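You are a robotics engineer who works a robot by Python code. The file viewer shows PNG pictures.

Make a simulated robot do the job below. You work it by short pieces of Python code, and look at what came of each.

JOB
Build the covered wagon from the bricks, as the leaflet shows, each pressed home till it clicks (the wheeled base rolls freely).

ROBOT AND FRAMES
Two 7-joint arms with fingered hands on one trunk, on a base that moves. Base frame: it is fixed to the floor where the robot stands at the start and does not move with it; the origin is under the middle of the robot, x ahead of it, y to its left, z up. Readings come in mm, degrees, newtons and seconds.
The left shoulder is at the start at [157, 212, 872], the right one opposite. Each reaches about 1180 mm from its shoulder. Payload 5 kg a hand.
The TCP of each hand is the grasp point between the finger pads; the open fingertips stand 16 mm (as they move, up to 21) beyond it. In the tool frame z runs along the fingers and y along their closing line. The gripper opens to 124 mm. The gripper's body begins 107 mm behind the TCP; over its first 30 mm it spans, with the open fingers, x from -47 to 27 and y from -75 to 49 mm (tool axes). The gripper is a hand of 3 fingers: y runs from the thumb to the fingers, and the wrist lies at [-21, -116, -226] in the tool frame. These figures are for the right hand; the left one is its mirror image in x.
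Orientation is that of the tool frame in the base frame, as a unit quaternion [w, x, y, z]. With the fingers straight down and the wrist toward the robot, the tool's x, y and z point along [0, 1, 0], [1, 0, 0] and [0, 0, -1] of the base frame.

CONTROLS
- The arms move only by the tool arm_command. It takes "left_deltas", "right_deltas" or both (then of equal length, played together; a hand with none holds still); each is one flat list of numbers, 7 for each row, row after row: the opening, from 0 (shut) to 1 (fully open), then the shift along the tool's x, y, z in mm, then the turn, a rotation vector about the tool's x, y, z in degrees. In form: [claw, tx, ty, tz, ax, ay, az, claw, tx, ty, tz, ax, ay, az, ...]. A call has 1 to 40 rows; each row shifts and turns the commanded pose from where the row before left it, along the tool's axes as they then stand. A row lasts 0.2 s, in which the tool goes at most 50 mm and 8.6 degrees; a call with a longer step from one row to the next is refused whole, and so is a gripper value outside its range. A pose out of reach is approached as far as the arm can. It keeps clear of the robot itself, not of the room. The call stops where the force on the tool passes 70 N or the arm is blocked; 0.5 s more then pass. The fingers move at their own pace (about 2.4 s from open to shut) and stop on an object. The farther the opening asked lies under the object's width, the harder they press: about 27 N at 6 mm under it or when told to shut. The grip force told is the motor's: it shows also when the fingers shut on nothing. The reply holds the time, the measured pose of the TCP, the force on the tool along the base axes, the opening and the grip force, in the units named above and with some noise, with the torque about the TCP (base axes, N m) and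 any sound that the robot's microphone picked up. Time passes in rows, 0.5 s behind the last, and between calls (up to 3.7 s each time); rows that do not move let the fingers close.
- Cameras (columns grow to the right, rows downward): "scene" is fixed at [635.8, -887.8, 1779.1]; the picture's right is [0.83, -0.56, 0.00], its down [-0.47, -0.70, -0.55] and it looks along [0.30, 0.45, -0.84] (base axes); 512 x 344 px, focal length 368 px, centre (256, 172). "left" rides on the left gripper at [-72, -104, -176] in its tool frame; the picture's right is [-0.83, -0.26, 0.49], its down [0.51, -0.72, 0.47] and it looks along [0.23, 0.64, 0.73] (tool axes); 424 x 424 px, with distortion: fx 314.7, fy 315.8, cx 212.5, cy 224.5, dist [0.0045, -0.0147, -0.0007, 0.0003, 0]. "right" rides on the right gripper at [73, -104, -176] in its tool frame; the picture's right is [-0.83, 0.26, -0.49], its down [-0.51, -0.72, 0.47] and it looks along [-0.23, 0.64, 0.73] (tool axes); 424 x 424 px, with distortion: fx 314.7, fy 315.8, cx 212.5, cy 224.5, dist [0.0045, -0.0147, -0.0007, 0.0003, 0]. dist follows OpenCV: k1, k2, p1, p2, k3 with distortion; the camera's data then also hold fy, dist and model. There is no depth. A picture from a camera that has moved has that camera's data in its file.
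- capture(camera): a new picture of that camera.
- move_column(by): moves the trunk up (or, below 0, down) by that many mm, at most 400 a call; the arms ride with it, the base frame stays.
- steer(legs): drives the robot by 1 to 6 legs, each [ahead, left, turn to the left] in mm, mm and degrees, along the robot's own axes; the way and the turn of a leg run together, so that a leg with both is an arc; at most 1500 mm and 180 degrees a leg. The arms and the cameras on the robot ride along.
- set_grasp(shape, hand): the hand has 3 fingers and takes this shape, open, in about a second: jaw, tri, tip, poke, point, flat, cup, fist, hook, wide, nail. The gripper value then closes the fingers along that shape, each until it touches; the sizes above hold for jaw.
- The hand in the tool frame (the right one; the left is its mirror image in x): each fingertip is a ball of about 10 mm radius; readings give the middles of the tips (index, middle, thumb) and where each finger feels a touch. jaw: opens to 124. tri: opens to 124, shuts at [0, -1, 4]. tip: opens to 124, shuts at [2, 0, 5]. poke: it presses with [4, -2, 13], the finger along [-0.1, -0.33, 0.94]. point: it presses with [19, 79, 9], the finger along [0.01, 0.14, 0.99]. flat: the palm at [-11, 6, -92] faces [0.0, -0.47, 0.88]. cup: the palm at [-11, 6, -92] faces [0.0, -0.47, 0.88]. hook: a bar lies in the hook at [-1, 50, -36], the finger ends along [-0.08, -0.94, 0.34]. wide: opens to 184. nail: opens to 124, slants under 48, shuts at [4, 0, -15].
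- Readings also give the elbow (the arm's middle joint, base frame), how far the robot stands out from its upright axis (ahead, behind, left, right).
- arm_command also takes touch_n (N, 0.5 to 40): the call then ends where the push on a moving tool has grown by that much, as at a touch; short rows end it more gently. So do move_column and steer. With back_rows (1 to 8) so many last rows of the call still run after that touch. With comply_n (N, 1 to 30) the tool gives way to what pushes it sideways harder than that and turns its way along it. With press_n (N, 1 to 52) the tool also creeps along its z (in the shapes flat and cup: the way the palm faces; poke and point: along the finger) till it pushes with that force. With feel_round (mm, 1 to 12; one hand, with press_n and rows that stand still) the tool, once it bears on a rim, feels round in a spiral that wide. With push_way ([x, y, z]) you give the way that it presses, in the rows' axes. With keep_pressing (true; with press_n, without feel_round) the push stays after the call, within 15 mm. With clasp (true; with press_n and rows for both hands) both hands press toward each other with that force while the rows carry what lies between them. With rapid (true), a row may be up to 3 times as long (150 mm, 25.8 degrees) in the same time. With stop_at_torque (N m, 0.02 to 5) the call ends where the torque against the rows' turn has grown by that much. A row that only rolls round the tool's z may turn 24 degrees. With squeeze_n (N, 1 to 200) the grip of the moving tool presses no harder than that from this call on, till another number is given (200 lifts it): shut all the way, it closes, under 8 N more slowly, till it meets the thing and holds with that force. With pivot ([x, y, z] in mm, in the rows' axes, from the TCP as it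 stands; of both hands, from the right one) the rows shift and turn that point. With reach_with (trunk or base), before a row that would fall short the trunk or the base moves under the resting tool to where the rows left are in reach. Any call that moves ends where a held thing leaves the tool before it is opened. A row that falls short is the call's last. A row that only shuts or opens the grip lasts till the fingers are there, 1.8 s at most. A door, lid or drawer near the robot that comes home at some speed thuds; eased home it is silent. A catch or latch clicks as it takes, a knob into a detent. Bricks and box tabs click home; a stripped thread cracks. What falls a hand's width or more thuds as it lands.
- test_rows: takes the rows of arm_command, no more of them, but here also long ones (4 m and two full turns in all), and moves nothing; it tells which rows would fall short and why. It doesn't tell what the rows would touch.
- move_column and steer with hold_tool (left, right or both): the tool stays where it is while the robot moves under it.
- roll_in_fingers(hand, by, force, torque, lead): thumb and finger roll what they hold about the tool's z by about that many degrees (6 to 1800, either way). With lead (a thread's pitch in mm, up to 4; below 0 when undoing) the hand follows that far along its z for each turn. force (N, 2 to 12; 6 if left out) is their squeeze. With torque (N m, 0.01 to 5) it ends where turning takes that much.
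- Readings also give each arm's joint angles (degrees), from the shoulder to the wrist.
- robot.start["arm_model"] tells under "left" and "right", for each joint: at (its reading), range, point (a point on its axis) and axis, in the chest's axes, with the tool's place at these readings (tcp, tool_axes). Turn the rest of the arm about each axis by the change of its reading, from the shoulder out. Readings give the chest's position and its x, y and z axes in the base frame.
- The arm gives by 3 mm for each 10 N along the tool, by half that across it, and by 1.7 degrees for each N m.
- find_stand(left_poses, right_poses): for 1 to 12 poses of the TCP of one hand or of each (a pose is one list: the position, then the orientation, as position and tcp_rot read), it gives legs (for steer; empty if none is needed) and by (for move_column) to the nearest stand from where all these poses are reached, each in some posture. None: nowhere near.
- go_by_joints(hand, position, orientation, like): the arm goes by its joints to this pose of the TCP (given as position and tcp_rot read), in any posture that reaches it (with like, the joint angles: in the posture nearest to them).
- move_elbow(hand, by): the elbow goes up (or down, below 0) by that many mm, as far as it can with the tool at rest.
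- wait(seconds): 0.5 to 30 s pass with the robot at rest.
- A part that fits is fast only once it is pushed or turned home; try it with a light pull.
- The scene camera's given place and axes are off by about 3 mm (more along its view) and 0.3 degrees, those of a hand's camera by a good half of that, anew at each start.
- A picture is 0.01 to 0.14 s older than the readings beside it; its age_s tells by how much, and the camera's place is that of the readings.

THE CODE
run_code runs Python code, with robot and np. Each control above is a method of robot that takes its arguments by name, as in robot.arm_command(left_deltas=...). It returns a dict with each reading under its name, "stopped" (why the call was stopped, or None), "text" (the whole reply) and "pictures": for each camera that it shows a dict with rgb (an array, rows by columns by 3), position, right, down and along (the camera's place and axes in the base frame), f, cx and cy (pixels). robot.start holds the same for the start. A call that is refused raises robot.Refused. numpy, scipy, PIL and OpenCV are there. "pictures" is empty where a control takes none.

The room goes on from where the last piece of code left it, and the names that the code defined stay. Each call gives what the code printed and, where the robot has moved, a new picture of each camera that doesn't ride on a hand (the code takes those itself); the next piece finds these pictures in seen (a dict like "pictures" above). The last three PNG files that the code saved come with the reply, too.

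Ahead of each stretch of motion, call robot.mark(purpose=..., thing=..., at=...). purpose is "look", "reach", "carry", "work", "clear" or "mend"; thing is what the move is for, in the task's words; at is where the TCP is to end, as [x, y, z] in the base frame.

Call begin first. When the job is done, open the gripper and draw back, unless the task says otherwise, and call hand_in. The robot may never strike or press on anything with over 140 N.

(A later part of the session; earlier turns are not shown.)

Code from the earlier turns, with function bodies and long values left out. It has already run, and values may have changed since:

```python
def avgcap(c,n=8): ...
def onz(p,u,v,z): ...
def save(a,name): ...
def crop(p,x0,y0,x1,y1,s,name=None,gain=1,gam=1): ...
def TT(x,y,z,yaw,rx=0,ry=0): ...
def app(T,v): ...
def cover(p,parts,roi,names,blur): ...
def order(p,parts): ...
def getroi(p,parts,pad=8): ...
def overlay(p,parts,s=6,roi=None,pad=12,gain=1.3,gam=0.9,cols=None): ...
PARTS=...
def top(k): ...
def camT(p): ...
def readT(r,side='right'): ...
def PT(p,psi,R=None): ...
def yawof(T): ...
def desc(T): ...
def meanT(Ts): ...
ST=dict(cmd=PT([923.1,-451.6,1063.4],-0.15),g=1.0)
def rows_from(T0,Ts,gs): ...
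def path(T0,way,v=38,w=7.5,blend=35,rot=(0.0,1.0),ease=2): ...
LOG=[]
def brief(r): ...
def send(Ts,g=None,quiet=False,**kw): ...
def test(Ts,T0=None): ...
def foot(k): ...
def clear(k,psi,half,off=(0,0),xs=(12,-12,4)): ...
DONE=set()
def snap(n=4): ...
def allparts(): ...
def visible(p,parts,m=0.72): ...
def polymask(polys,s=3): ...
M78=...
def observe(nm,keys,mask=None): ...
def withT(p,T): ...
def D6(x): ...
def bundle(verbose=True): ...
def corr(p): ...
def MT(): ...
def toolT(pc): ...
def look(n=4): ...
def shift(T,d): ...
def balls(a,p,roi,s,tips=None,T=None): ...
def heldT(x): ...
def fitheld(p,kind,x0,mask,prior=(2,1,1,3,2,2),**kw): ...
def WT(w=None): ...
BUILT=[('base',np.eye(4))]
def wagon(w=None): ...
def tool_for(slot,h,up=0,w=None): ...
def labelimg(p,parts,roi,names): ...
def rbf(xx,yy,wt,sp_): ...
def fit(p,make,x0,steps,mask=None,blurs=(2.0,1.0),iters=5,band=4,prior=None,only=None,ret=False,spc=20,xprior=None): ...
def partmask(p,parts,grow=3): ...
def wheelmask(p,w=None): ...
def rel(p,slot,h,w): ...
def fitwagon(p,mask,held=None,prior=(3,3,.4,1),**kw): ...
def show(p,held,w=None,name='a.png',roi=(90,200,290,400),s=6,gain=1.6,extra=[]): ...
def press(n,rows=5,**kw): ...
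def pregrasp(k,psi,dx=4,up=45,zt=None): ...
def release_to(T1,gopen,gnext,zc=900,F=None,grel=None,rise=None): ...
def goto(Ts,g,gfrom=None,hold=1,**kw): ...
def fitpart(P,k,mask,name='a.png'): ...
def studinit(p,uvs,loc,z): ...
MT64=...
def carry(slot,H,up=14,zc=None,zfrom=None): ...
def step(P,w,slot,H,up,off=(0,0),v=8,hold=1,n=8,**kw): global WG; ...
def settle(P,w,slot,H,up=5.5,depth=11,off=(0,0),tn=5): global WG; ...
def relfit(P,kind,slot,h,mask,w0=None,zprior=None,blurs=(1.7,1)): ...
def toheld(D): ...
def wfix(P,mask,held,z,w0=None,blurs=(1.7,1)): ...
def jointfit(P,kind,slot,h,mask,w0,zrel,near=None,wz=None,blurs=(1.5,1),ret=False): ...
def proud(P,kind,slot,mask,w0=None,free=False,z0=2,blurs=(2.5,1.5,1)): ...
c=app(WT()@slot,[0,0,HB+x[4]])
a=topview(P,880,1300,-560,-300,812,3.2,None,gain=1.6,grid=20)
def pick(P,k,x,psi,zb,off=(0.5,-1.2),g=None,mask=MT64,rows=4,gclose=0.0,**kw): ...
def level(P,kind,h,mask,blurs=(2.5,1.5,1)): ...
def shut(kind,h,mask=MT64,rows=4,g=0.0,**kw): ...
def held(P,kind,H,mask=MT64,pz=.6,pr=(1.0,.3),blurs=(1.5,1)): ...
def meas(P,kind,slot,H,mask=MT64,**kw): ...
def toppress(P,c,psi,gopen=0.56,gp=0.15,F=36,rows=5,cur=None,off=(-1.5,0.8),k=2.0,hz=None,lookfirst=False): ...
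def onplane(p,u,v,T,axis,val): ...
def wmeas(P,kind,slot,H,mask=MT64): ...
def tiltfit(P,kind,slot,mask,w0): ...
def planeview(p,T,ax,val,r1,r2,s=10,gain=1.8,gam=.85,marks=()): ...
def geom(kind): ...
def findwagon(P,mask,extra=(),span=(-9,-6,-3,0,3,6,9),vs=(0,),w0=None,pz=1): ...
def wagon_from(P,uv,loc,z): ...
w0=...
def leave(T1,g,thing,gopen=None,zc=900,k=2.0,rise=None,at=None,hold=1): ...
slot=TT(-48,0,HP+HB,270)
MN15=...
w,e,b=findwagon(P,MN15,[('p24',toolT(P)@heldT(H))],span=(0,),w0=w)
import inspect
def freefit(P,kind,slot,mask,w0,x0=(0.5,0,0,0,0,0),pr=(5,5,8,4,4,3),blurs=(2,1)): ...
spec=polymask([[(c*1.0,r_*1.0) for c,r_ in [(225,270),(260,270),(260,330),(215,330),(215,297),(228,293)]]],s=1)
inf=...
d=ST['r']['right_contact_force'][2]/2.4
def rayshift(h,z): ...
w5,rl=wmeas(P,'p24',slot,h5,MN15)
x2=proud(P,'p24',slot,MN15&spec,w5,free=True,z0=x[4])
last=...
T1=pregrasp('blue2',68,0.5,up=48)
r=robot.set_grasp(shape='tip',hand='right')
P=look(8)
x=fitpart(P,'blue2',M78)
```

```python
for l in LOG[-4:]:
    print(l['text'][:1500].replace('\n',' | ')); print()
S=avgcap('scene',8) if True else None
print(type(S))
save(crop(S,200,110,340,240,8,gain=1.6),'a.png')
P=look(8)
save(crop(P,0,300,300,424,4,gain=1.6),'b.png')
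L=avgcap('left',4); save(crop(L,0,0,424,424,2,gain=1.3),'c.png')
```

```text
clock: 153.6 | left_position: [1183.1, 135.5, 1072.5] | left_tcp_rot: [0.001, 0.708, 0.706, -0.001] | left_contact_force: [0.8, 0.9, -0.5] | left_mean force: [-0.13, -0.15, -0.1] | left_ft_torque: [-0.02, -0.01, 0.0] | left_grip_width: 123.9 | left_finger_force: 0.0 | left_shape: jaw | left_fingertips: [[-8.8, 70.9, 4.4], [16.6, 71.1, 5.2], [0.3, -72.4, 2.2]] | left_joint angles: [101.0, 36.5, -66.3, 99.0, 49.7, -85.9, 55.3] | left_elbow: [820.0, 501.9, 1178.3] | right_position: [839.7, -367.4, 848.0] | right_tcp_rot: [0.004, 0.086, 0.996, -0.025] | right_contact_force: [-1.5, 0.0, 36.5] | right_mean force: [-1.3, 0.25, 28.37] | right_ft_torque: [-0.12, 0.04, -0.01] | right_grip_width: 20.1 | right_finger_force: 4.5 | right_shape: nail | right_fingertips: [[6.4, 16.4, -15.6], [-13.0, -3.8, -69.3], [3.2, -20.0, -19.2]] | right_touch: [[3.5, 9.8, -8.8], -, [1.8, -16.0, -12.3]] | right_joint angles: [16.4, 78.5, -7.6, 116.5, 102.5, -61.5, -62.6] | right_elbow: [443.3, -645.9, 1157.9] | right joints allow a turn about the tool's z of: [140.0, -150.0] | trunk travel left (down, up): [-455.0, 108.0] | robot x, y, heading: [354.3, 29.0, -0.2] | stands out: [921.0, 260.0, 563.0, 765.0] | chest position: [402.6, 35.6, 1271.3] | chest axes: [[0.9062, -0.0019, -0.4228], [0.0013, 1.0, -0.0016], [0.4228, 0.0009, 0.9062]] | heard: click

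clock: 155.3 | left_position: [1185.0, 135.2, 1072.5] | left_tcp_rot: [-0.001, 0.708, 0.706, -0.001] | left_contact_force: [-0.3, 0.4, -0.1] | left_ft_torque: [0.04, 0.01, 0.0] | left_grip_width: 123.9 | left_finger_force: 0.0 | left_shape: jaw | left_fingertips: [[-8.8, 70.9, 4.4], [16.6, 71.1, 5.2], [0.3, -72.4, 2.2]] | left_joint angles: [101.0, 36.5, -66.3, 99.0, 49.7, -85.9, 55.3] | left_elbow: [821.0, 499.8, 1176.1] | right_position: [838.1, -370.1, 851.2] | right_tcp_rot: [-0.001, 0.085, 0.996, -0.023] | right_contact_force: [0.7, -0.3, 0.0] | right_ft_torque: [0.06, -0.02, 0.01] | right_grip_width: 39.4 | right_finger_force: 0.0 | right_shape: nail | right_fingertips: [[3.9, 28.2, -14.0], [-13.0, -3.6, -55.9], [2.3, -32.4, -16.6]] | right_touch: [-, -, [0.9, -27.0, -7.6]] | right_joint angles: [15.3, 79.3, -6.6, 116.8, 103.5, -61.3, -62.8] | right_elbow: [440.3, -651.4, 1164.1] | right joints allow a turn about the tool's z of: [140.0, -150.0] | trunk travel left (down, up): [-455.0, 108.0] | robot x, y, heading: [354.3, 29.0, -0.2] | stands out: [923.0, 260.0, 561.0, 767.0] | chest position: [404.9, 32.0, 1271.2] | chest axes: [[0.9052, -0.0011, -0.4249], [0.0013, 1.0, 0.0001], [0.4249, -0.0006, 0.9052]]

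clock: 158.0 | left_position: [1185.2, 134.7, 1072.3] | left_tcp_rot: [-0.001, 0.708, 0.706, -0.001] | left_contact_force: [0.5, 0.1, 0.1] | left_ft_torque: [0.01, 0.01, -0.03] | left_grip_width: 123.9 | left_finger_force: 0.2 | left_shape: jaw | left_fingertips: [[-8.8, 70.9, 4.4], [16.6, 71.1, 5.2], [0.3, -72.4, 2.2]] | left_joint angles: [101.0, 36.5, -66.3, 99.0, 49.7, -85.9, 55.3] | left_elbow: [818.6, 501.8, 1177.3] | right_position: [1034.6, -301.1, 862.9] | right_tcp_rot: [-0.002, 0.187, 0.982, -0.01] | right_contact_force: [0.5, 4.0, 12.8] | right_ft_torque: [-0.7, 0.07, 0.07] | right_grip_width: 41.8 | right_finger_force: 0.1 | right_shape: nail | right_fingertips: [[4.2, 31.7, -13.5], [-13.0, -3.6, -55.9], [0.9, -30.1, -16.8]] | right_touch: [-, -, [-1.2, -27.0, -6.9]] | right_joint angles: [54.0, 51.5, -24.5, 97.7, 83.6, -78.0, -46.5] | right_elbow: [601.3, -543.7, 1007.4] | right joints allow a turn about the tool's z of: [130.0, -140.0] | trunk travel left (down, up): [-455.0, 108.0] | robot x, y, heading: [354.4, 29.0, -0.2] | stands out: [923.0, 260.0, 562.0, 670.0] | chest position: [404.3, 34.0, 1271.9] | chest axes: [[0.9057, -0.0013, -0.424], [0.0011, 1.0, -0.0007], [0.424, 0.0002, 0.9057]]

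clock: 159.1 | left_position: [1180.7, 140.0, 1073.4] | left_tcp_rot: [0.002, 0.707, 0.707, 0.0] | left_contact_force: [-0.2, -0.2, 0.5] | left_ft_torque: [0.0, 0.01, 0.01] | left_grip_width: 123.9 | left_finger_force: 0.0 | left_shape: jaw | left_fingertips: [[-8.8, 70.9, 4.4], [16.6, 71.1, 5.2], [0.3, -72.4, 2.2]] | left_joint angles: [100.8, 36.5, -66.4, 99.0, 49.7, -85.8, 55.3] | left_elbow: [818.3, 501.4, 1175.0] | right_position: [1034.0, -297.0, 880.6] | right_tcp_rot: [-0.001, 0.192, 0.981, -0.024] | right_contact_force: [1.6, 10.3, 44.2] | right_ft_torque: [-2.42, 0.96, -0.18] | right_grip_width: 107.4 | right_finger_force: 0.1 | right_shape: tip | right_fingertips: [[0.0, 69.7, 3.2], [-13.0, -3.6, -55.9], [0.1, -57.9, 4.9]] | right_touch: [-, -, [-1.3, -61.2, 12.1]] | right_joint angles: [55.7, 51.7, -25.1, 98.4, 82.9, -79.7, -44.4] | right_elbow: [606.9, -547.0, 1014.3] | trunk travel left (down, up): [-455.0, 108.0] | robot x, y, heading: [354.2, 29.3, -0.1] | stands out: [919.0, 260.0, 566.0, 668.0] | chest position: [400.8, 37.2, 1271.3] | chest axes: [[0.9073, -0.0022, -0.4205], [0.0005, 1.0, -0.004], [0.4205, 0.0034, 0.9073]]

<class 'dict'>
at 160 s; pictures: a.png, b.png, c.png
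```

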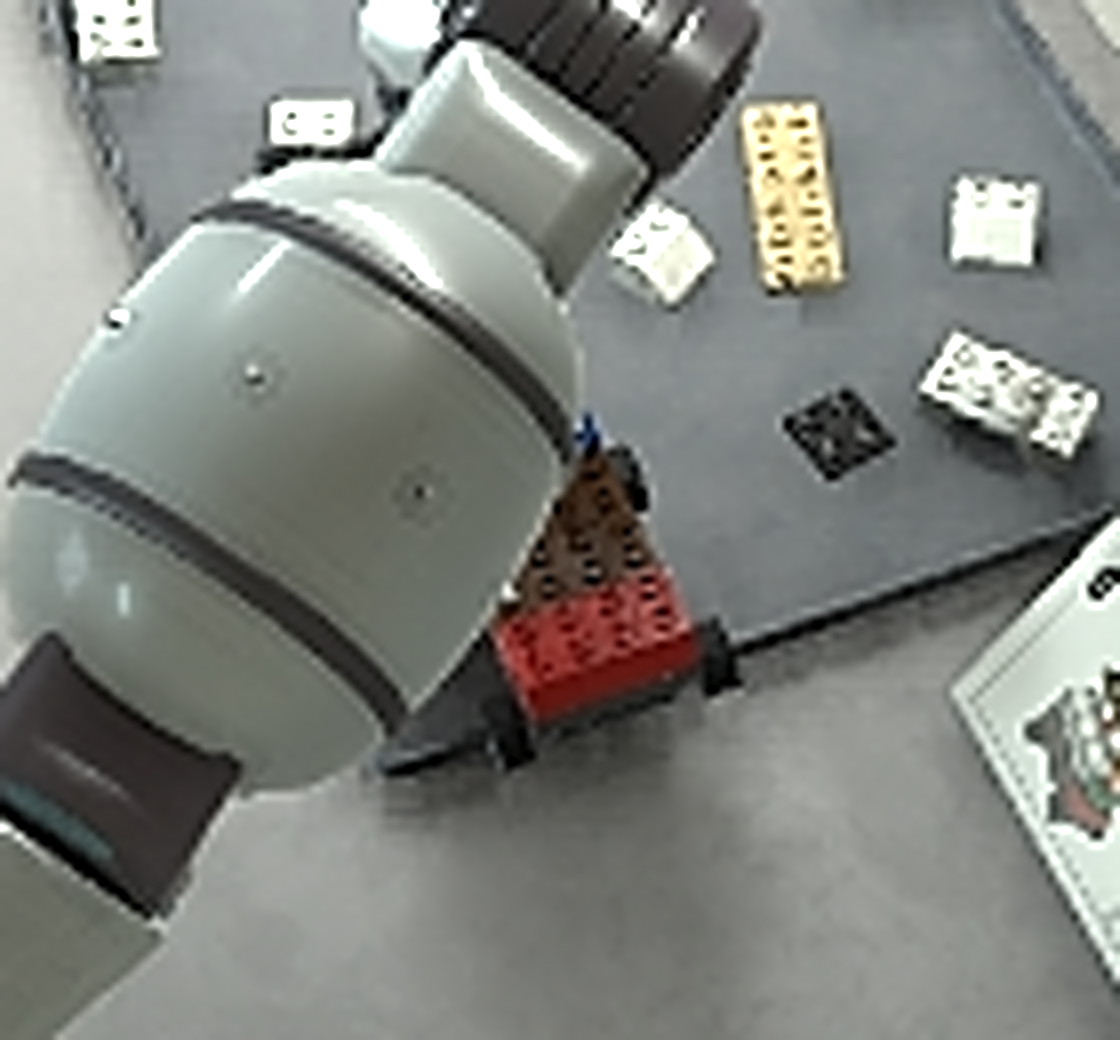

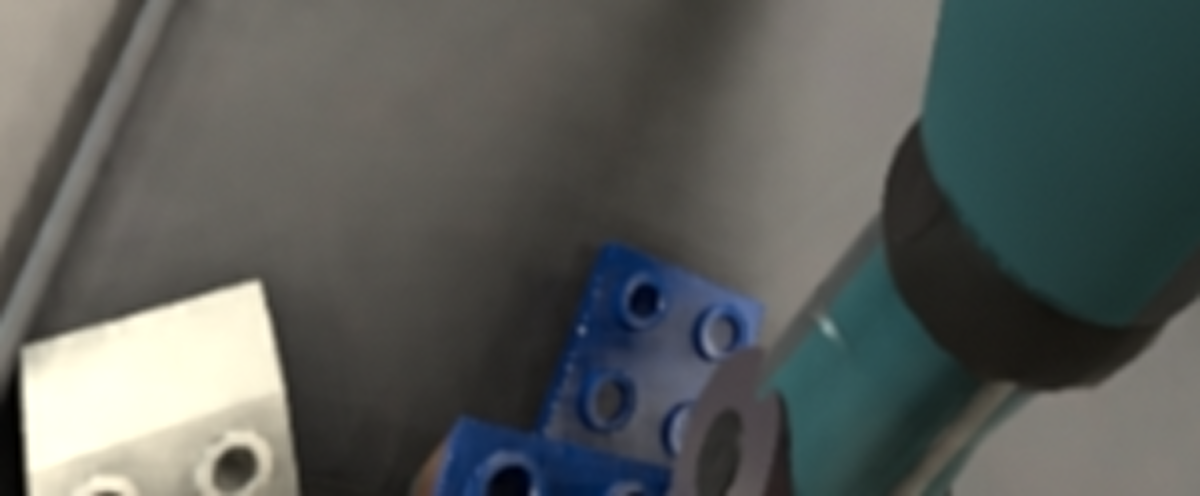

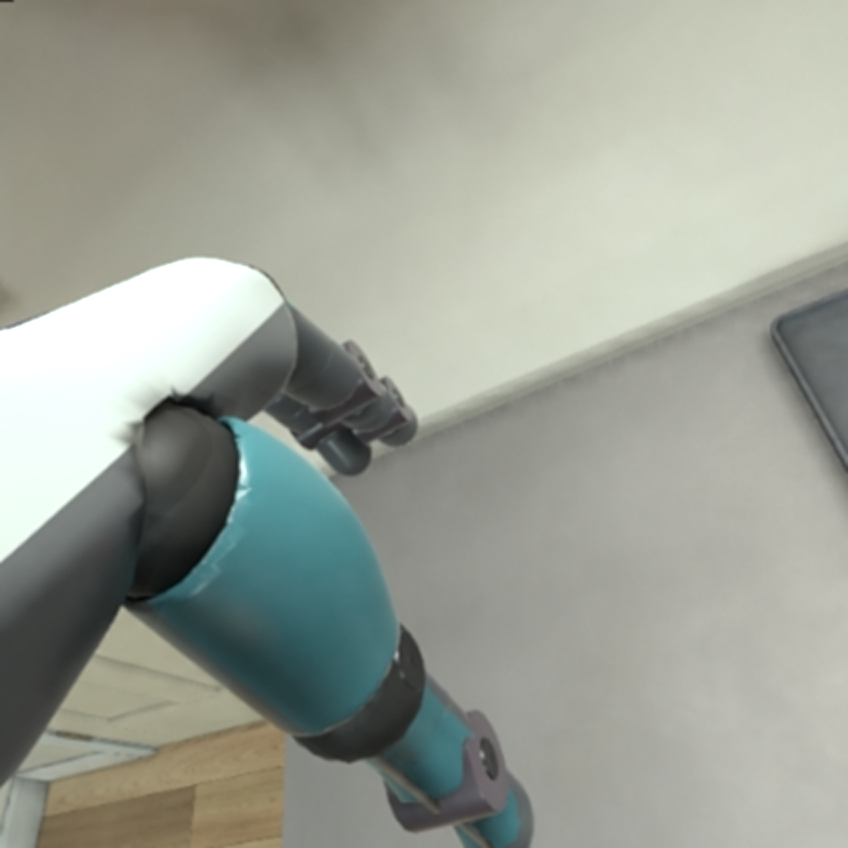

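```python
robot.mark(purpose="mend",thing="wagon",at=[1035,-301,886])
P0=P
T0=ST['cmd'].copy(); print(desc(T0))
Ts=[shift(T0,[0,0,z]) for z in [2,6,10,14,17,19,21,23,25,27,27]]
r=send(Ts,g=0.77)
print(r['stopped'])
P=look(8)
save(crop(P,0,250,300,424,4,gain=1.6),'b.png')
S=avgcap('scene',6); save(crop(S,230,130,320,220,10,gain=1.6),'a.png')
```

```text
[1035.43 -302.03  858.65   68.     -0.     -0.  ]
162.1 | [1033.5, -303.3, 883.0] | [-0.1, -1.1, -0.8] | [-0.01, 0.03, 0.01] | 103.7 | 5.1 | [[0.3, 51.0, 5.6], [-12.2, -2.6, -69.8], [-0.5, -61.4, 5.1]] | [54.5, 52.3, -23.3, 98.5, 85.6, -79.1, -45.3] stopped: None {"right joints allow a turn about the tool's z of": [120.0, -140.0]}
None
at 163 s; pictures: scene, b.png, a.png
```

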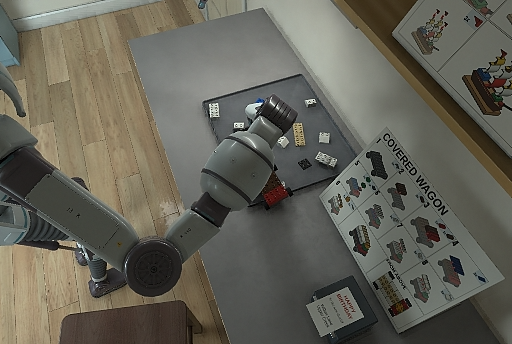

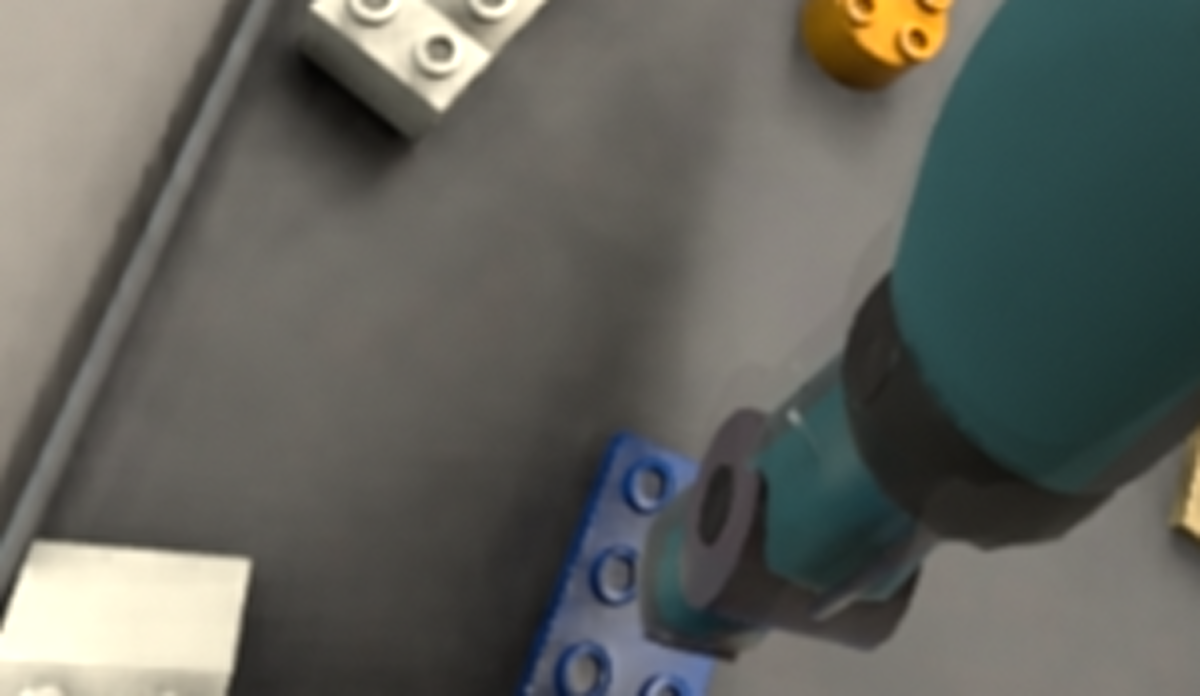

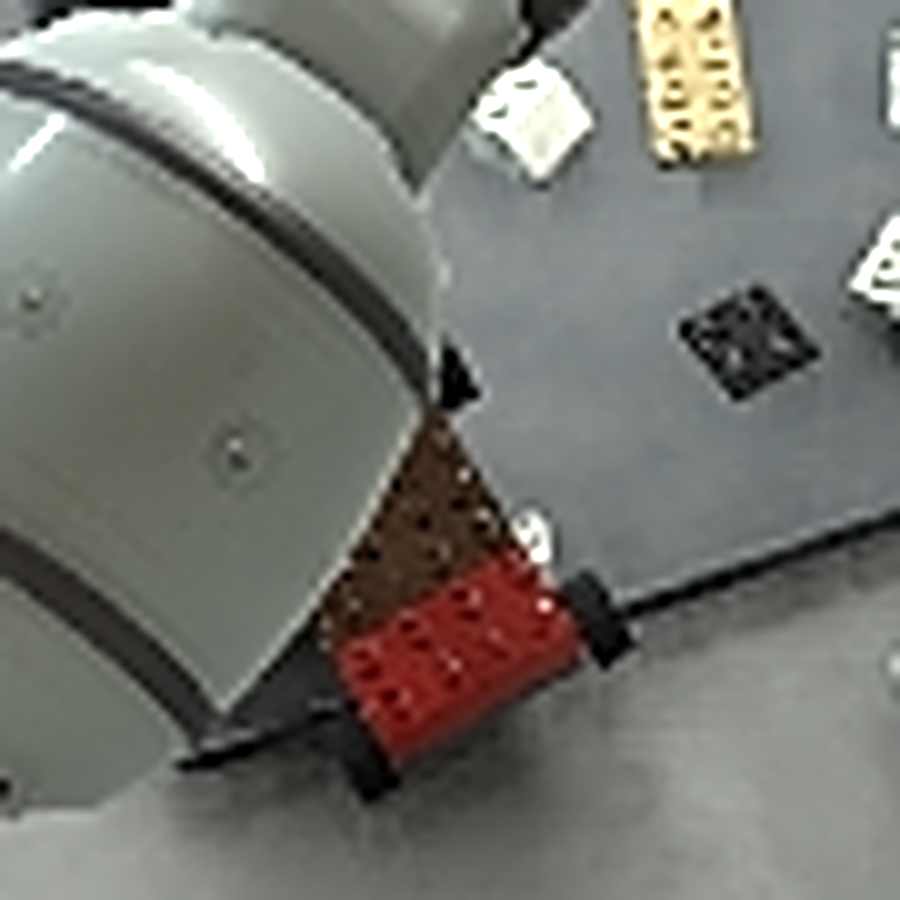

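```python
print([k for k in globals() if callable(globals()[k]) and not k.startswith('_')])
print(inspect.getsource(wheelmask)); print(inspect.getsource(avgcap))
def backp(p,uv,z):
    d=np.array(p['along'])+np.array(p['right'])*(uv[0]-p['cx'])/p['f']+np.array(p['down'])*(uv[1]-p['cy'])/p['f']; o=np.array(p['position']); return o+d*(z-o[2])/d[2]
for q in [(335,645),(525,548),(570,622),(385,722)]:
    print(backp(S,(230+q[0]/10-.5,130+q[1]/10-.5),856).round(1))
print('wheels')
for q in [(370,765),(600,620),(455,378)]:
    print(backp(S,(230+q[0]/10-.5,130+q[1]/10-.5),820).round(1))
print(backp(S,(230+53.2-.5,130+53.5-.5),825).round(1))
```

```text
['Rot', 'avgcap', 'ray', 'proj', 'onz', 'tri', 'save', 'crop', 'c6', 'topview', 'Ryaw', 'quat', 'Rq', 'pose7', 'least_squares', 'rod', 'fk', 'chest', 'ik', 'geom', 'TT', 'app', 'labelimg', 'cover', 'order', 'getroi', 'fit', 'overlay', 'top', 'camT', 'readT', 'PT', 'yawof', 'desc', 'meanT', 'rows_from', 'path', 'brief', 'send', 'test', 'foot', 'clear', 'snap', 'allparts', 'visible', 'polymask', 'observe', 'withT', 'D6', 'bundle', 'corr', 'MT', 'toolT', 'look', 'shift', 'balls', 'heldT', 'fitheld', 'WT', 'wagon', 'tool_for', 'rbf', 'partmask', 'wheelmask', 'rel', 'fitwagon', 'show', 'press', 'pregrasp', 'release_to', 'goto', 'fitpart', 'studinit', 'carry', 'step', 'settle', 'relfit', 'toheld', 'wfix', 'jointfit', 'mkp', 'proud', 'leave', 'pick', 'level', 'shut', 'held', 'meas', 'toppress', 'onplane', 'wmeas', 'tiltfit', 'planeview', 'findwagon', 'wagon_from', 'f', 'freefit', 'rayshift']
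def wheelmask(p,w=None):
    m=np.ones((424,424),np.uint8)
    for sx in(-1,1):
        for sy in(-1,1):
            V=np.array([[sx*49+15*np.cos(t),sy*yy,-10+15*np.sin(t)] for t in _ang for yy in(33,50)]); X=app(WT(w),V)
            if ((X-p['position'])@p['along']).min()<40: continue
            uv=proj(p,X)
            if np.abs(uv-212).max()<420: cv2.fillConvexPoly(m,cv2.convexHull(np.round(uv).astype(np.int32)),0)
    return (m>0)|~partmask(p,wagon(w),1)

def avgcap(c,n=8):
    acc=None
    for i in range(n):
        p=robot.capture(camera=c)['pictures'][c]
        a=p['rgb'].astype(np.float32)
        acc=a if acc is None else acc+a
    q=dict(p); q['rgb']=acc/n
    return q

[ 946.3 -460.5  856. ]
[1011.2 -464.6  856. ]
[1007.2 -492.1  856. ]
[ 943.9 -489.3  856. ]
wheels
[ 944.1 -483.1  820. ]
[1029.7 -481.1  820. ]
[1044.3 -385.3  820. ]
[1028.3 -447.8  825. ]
at 163 s; pictures: none, as the robot has not moved
```

```python
ST['thing']='wagon'
robot.mark(purpose="mend",thing="wagon",at=[992,-432,855])
T1=PT([992,-432,893],-8)
p0=ST['cmd'][:3,3]
Ts=path(ST['cmd'],[[p0[0],p0[1],905],[992,-425,905],T1],blend=20,rot=(0.1,0.92))
print(test(Ts))
r=send(Ts+[Ts[-1]],g=0.68,squeeze_n=200)
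P=look(8); print(desc(toolT(P)))
save(crop(P,0,0,424,424,3,gain=1.4),'b.png')
```

```text
every row is in reach
right fingertips at the last pose, as now bent (base frame): [[1047.0, -442.0, 885.0], [986.0, -446.0, 949.0], [929.0, -424.0, 887.0]]
165.8 | [991.2, -434.6, 891.4] | [-0.2, -0.3, 0.0] | [-0.05, 0.02, 0.0] | 84.2 | 0.1 | [[-0.4, 51.0, 5.1], [-12.6, -3.9, -56.3], [-0.2, -52.6, 4.4]] | [28.4, 64.0, -5.0, 117.1, 45.3, -70.2, 36.2] stopped: None {"right joints allow a turn about the tool's z of": [60.0, -210.0]}
[ 9.9178e+02 -4.3485e+02  8.9137e+02 -7.7400e+00  5.3000e-01  3.1000e-01]
at 166 s; pictures: scene, b.png
```

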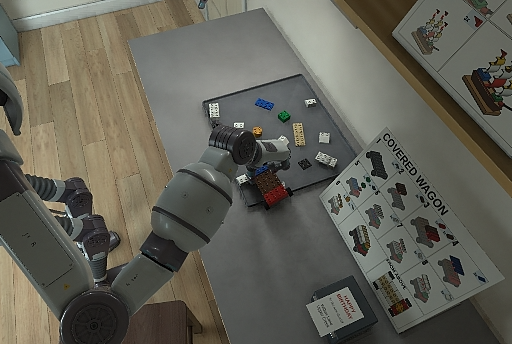

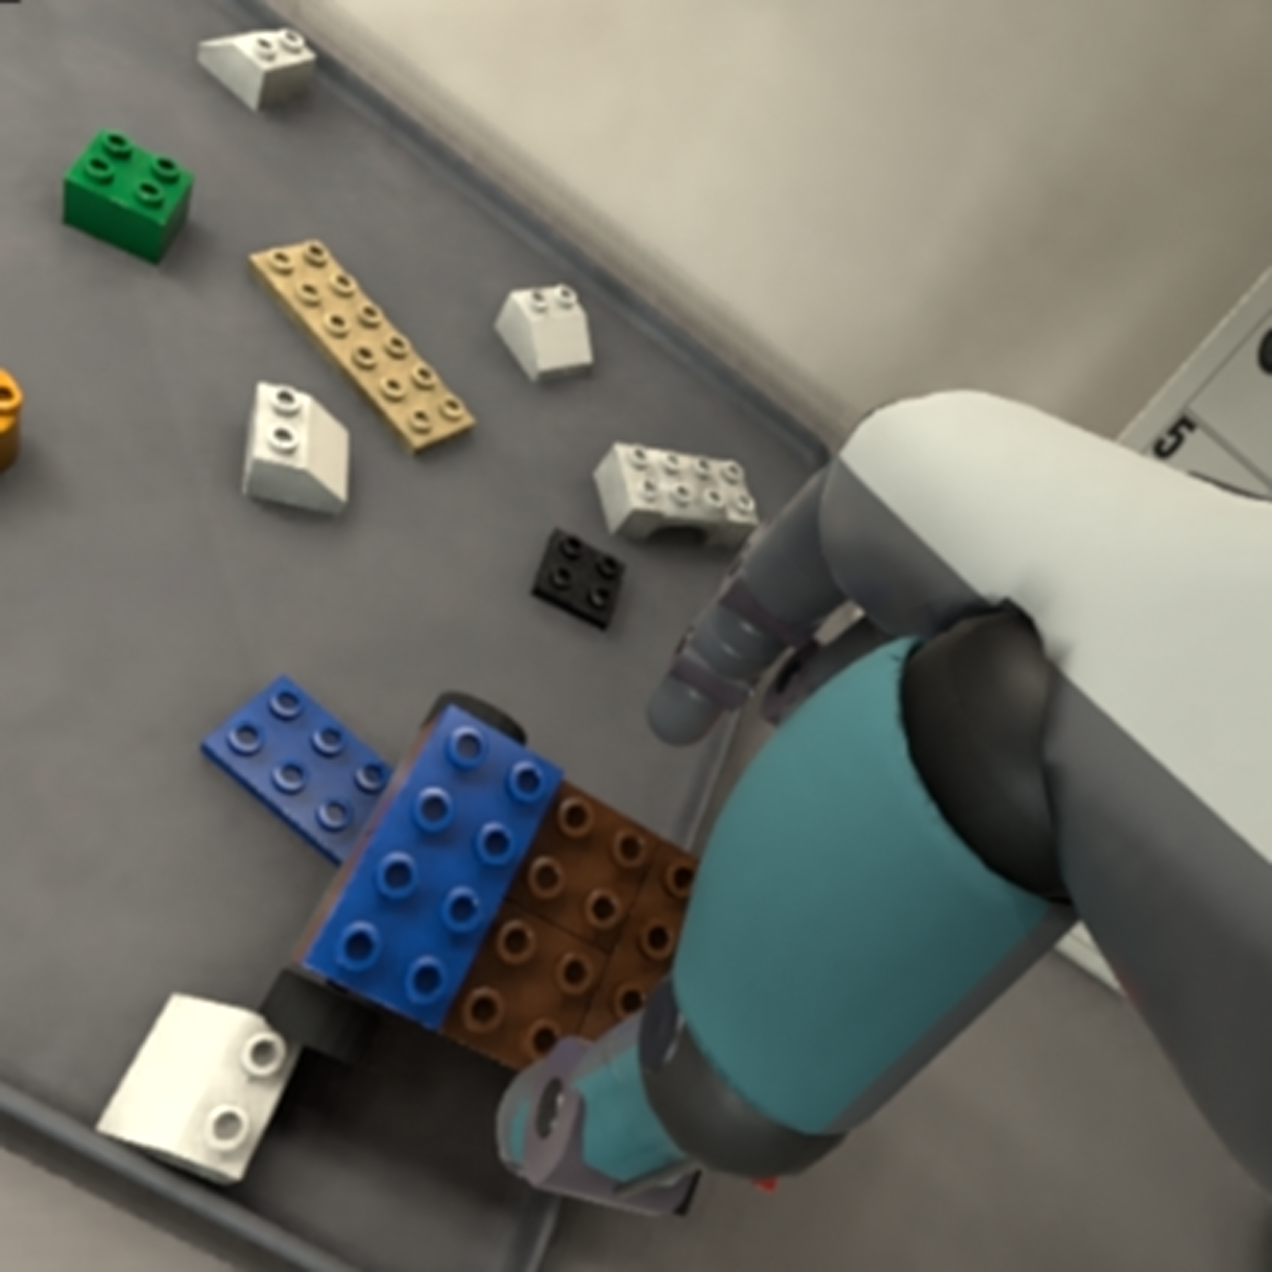

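```python
M84=polymask([[(1272,420),(960,380),(840,430),(735,560),(635,700),(670,760),(720,745),(660,960),(620,1020),(520,1055),(485,1120),(520,1200),(700,1235),(850,1272),(1272,1272)]])
# start from two corners of the blue plate's top
zt=828+32
A=onplane(P,np.array([452,706])/3-.5,zt) if False else None
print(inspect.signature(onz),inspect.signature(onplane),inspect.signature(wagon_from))
a=onz(P,np.array([452,706])/3-.33,zt); b=onz(P,np.array([303,966])/3-.33,zt); c=onz(P,np.array([565,772])/3-.33,zt); d=onz(P,np.array([437,1028])/3-.33,zt)
print(a,b,c,d)
a,b,c,d=[np.ravel(q) for q in (a,b,c,d)]
hd=np.degrees(np.arctan2(*((c+d-a-b)[[1,0]]))); ce=(a+b+c+d)/4+48*np.array([np.cos(np.radians(hd)),np.sin(np.radians(hd)),0])
w0=np.array([ce[0],ce[1],828,hd]); print(w0)
mk6=lambda x:[(k,TT(x[0],x[1],x[2],x[3])@TT(0,0,0,0,x[4],x[5])@T) for k,T in BUILT]
x6,inf=fit(P,mk6,list(w0)+[0,0],[.3,.3,.4,.4,.5,.5],mask=M84&wheelmask(P,w0),blurs=(3,2,1),iters=7,prior=[9,9,4,5,4,4])
print(x6.round(2),inf['sd'],inf['rms'])
save(overlay(P,mk6(x6)[1:],5,roi=(20,200,290,424),gain=1.5),'a.png')
```

```text
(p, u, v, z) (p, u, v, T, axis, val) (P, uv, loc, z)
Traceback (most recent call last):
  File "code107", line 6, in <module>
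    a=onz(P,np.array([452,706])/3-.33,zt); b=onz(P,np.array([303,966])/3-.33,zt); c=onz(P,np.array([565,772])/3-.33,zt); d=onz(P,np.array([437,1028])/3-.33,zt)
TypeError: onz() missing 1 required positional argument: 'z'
at 166 s; pictures: none, as the robot has not moved
```

```python
a,b,c,d=[np.ravel(onz(P,u/3-.33,v/3-.33,zt)) for u,v in [(452,706),(303,966),(565,772),(437,1028)]]
hd=np.degrees(np.arctan2(*((c+d-a-b)[[1,0]]))); ce=(a+b+c+d)/4+48*np.array([np.cos(np.radians(hd)),np.sin(np.radians(hd)),0])
w0=np.array([ce[0],ce[1],828,hd]); print(w0)
mk6=lambda x:[(k,TT(x[0],x[1],x[2],x[3])@TT(0,0,0,0,x[4],x[5])@T) for k,T in BUILT]
x6,inf=fit(P,mk6,list(w0)+[0,0],[.3,.3,.4,.4,.5,.5],mask=M84&wheelmask(P,w0),blurs=(3,2,1),iters=7,prior=[9,9,4,5,4,4])
print(x6.round(2),inf['sd'],inf['rms'])
save(overlay(P,mk6(x6)[1:],5,roi=(20,200,290,424),gain=1.5),'a.png')
```

```text
[ 987.29099952 -446.84094419  828.          -97.85877145]
[ 989.31 -443.98  840.47  -97.94   15.88    1.23] [0.11 0.11 0.15 0.07 0.16 0.16] 6.4
at 166 s; pictures: a.png
```

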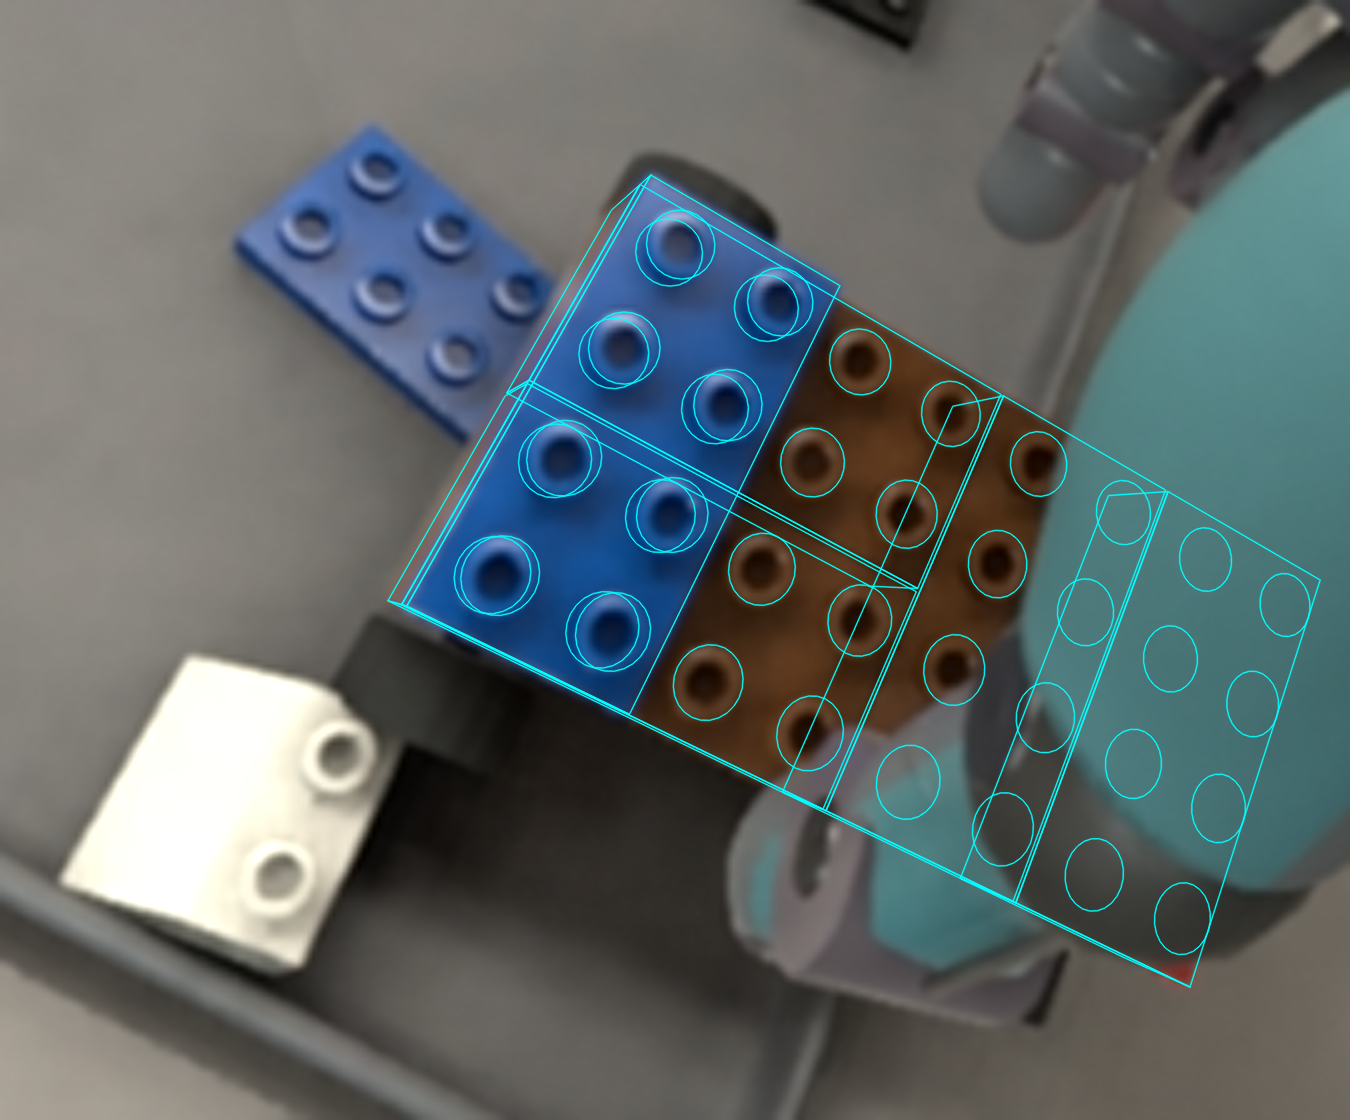

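```python
Tw=TT(x6[0],x6[1],x6[2],x6[3])@TT(0,0,0,0,x6[4],x6[5])
GW=PT([0,1.2,21],90)
Tg=Tw@GW; Tp=Tw@PT([0,1.2,46],90)
ST['cmd']=toolT(P)
robot.mark(purpose="mend",thing="wagon",at=Tg[:3,3].round().tolist())
Ts=path(ST['cmd'],[Tp],v=14,w=6,ease=1)+path(Tp,[Tg],v=10,ease=1)
print(test(Ts))
r=send(Ts,g=0.64)
assert r['stopped'] is None
P=look(6)
x7,inf=fit(P,mk6,x6,[.3,.3,.4,.4,.5,.5],mask=M84&MT64&wheelmask(P,x6[:4]),blurs=(2,1),iters=6,prior=[9,9,4,5,4,4]); print(x7.round(2),inf['rms'])
D=np.linalg.inv(mk6(x7)[0][1]@np.linalg.inv(BUILT[0][1]))@toolT(P); print('tool in wagon',desc(D))
assert abs(D[1,3])<4 and abs(D[0,3])<6 and abs(r['right_contact_force'][2])<4
r=send([ST['cmd']]*5,g=0.0)
P=look(6); save(crop(P,0,0,424,424,2,gain=1.4),'b.png')
```

```text
every row is in reach
right fingertips at the last pose, as now bent (base frame): [[1034.0, -450.0, 869.0], [964.0, -454.0, 913.0], [935.0, -436.0, 842.0]]
167.9 | [983.6, -443.4, 860.6] | [-0.1, 0.2, -0.6] | [-0.02, 0.0, 0.01] | 80.1 | 0.1 | [[0.5, 49.1, 5.0], [-12.6, -3.9, -56.3], [0.0, -49.0, 4.1]] | [9.7, 58.3, 6.2, 121.2, 27.3, -52.0, 40.7] stopped: None {"right joints allow a turn about the tool's z of": [260.0, -30.0]}
[ 988.04 -443.62  841.22  -97.71   16.78    1.79] 8.2
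tool in wagon [ 0.12  0.37 20.92 89.93  0.9  -1.02]
170.1 | [984.0, -442.3, 858.9] | [0.1, 0.4, 0.0] | [0.0, 0.02, 0.0] | 53.4 | 27.1 | [[-0.5, 36.8, 5.0], [-11.5, -4.2, -69.6], [0.5, -39.3, 2.9]] | [9.8, 58.3, 6.1, 121.2, 27.3, -51.9, 40.7] stopped: None {'left_mean force': [-0.05, -0.03, -0.2], 'right_mean force': [-0.03, -0.29, -0.04], 'right_touch': [[0.2, 31.0, 3.9], None, [0.5, -33.0, 2.8]], "right joints allow a turn about the tool's z of": [260.0, -30.0]}
at 170 s; pictures: scene, b.png
```

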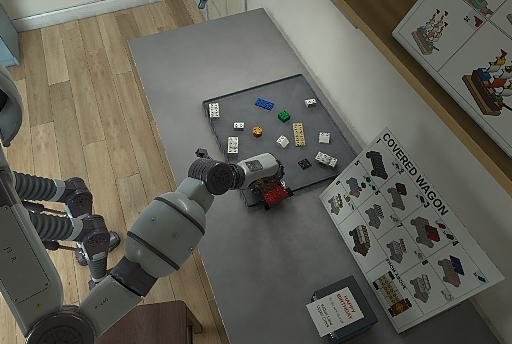

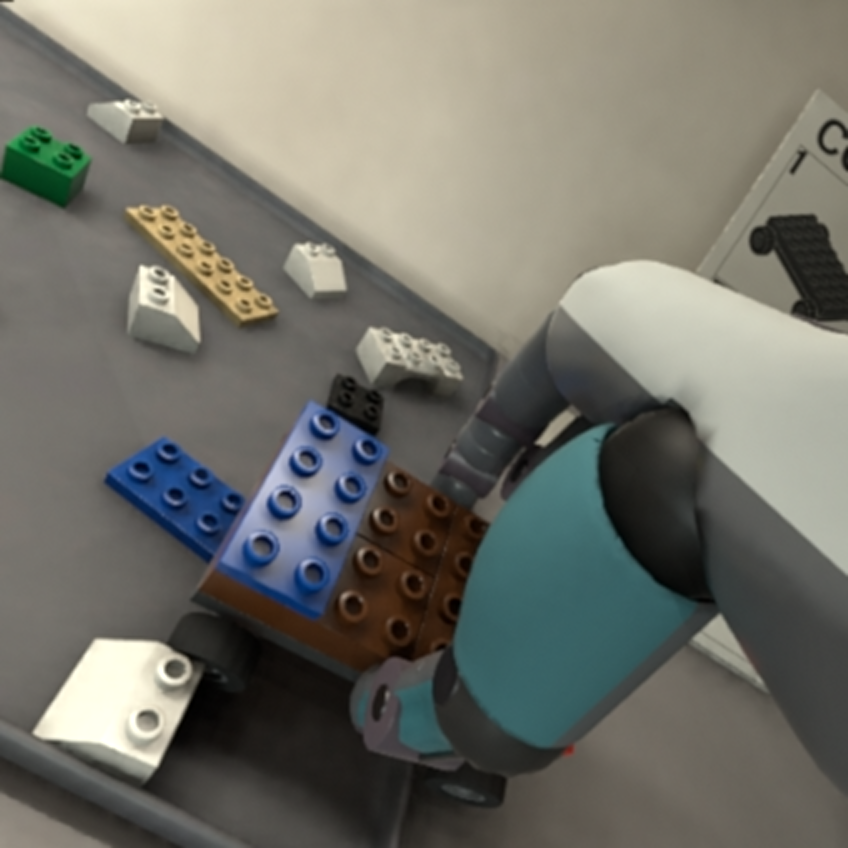

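```python
D0=D.copy()
Tl=TT(985,-440,880,-98.5)@D0
p0=ST['cmd'][:3,3]
Ts=path(ST['cmd'],[[p0[0],p0[1],p0[2]+22],Tl],v=12,w=4,blend=10,rot=(0.3,1),ease=1)
r=send(Ts+[Ts[-1]]); assert r['stopped'] is None
P=look(6)
Wn=toolT(P)@np.linalg.inv(D0); dn=desc(Wn)
x8,inf=fit(P,mk6,[*Wn[:3,3],-98.5,0,0],[.3,.3,.4,.4,.5,.5],mask=M84&MT64&wheelmask(P,[*Wn[:3,3],-98.5]),blurs=(2,1),iters=6,prior=[9,9,2,5,4,4]); print(Wn[:3,3].round(1),x8.round(2),inf['rms'])
save(crop(P,0,0,424,424,2,gain=1.4),'b.png')
S=avgcap('scene',6); save(crop(S,220,130,320,220,10,gain=1.6),'a.png')
```

```text
172.0 | [985.4, -438.4, 900.1] | [-0.3, 0.3, -1.4] | [0.03, -0.01, 0.03] | 53.5 | 26.8 | [[-0.5, 36.8, 5.0], [-12.8, -3.6, -71.5], [0.5, -39.3, 2.9]] | [28.9, 65.6, -5.7, 118.2, 44.8, -72.0, 38.2] stopped: None {'right_touch': [[0.5, 31.0, 4.9], None, [-0.4, -33.2, 3.3]], "right joints allow a turn about the tool's z of": [60.0, -210.0]}
[ 985.1 -439.   878.3] [ 985.2  -439.93  878.29  -98.7    -1.07   -1.59] 7.7
at 172 s; pictures: scene, b.png, a.png
```

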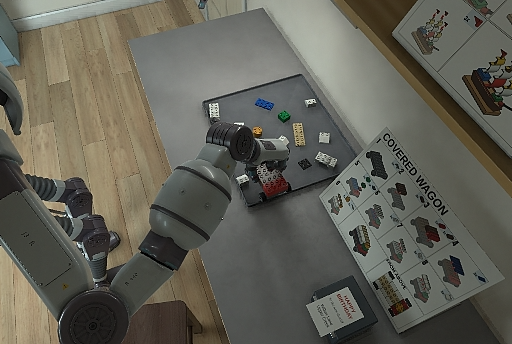

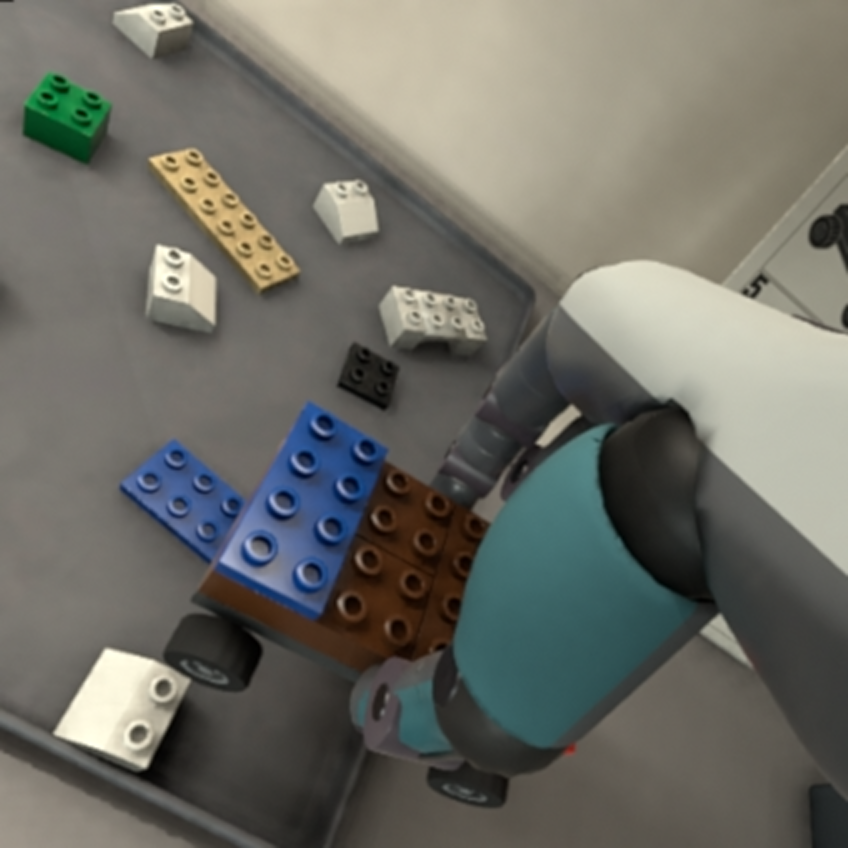

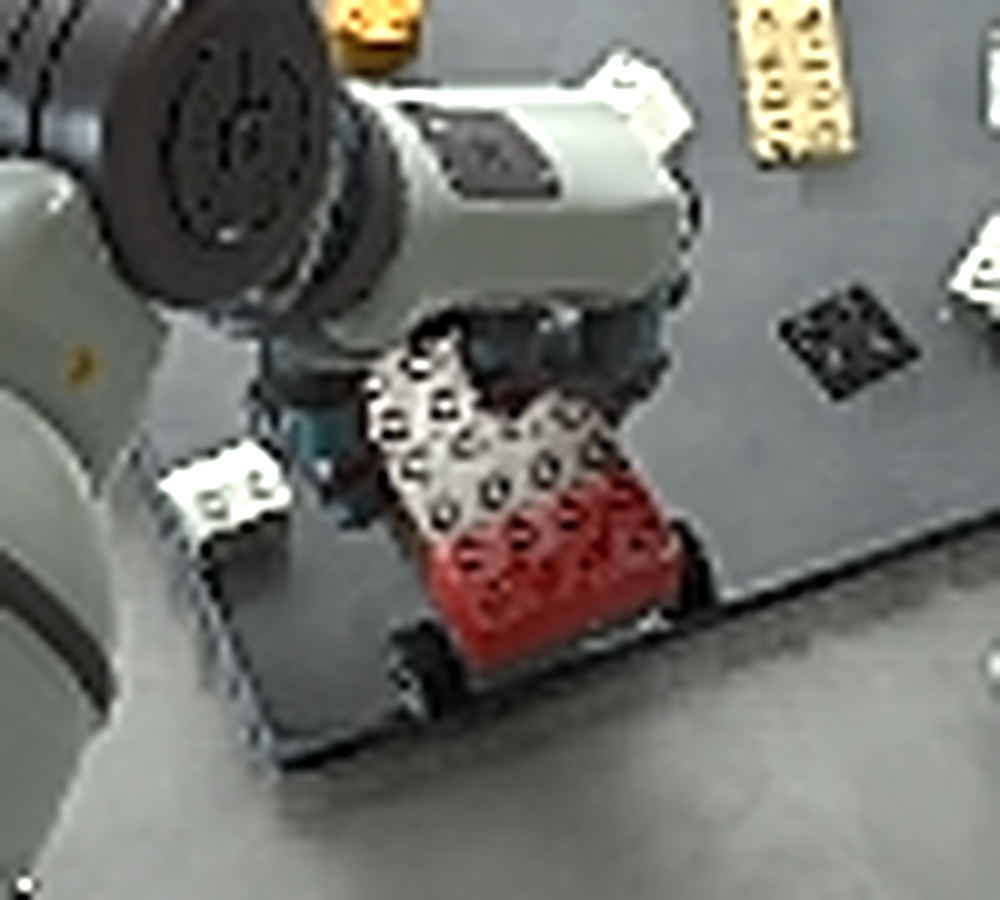

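```python
print({k:np.round(v[1:],1) for k,v in PARTS.items() if k not in DONE and k in('base','wagon')})
D1=np.linalg.inv(mk6(x8)[0][1]@np.linalg.inv(BUILT[0][1]))@toolT(P); print(desc(D1))
Tt=TT(828.5,-398,826,-99)@D1
robot.mark(purpose="mend",thing="wagon",at=Tt[:3,3].round().tolist())
p0=ST['cmd'][:3,3]; T1=shift(Tt,[0,0,7])
Ts=path(ST['cmd'],[[Tt[0,3],Tt[1,3],p0[2]],T1],v=30,blend=35)
print(test(Ts))
r=send(Ts); assert r['stopped'] is None
r=send([shift(T1,[0,0,-2.5*i]) for i in range(1,6)],touch_n=5)
P=look(6); Wn=toolT(P)@np.linalg.inv(D1); print(desc(Wn),desc(toolT(P)),desc(P['read']))
save(crop(P,0,0,424,424,2,gain=1.4),'b.png')
S=avgcap('scene',8); save(crop(S,220,120,320,220,10,gain=1.6),'a.png')
```

```text
{}
[-3.200e-01 -1.500e-01  2.093e+01  8.984e+01  7.000e-02  1.700e-01]
every row is in reach
right fingertips at the last pose, as now bent (base frame): [[865.0, -403.0, 848.0], [824.0, -409.0, 924.0], [789.0, -390.0, 850.0]]
174.2 | [826.5, -396.8, 854.0] | [-0.6, -0.5, -0.6] | [-0.03, 0.01, -0.01] | 53.5 | 27.4 | [[-0.5, 36.8, 5.0], [-12.8, -3.6, -71.5], [0.5, -39.3, 2.9]] | [-8.7, 57.9, 19.8, 137.1, 34.8, -69.4, 42.2] stopped: None {'right_touch': [[-0.1, 30.8, 5.6], None, [-0.4, -33.2, 2.7]], "right joints allow a turn about the tool's z of": [60.0, -230.0]}
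175.8 | [828.0, -396.6, 845.0] | [0.1, -0.6, -0.1] | [0.01, -0.01, 0.0] | 53.2 | 27.3 | [[-0.5, 36.8, 5.0], [-12.8, -3.6, -71.5], [0.5, -39.3, 2.9]] | [-8.6, 57.4, 18.8, 136.5, 33.8, -68.6, 42.0] stopped: stopped in row 5 (right hand): the force on the tool changed by as much as was asked; the commanded pose now lies on the row's line, as far along as the tool got {'right_touch': [[-0.1, 31.8, 5.1], None, [0.2, -33.3, 2.8]], "right joints allow a turn about the tool's z of": [60.0, -240.0], 'stopped in row 5 (right hand)': "the force on the tool changed by as much as was asked; the commanded pose now lies on the row's line, as far along as the tool got"}
[ 828.86 -396.46  824.99   -9.24   -0.    179.48] [ 8.2876e+02 -3.9593e+02  8.4592e+02 -9.4000e+00  1.0000e-02 -3.5000e-01] [ 8.280e+02 -3.966e+02  8.450e+02 -9.250e+00  2.100e-01 -4.200e-01]
at 176 s; pictures: scene, b.png, a.png
```

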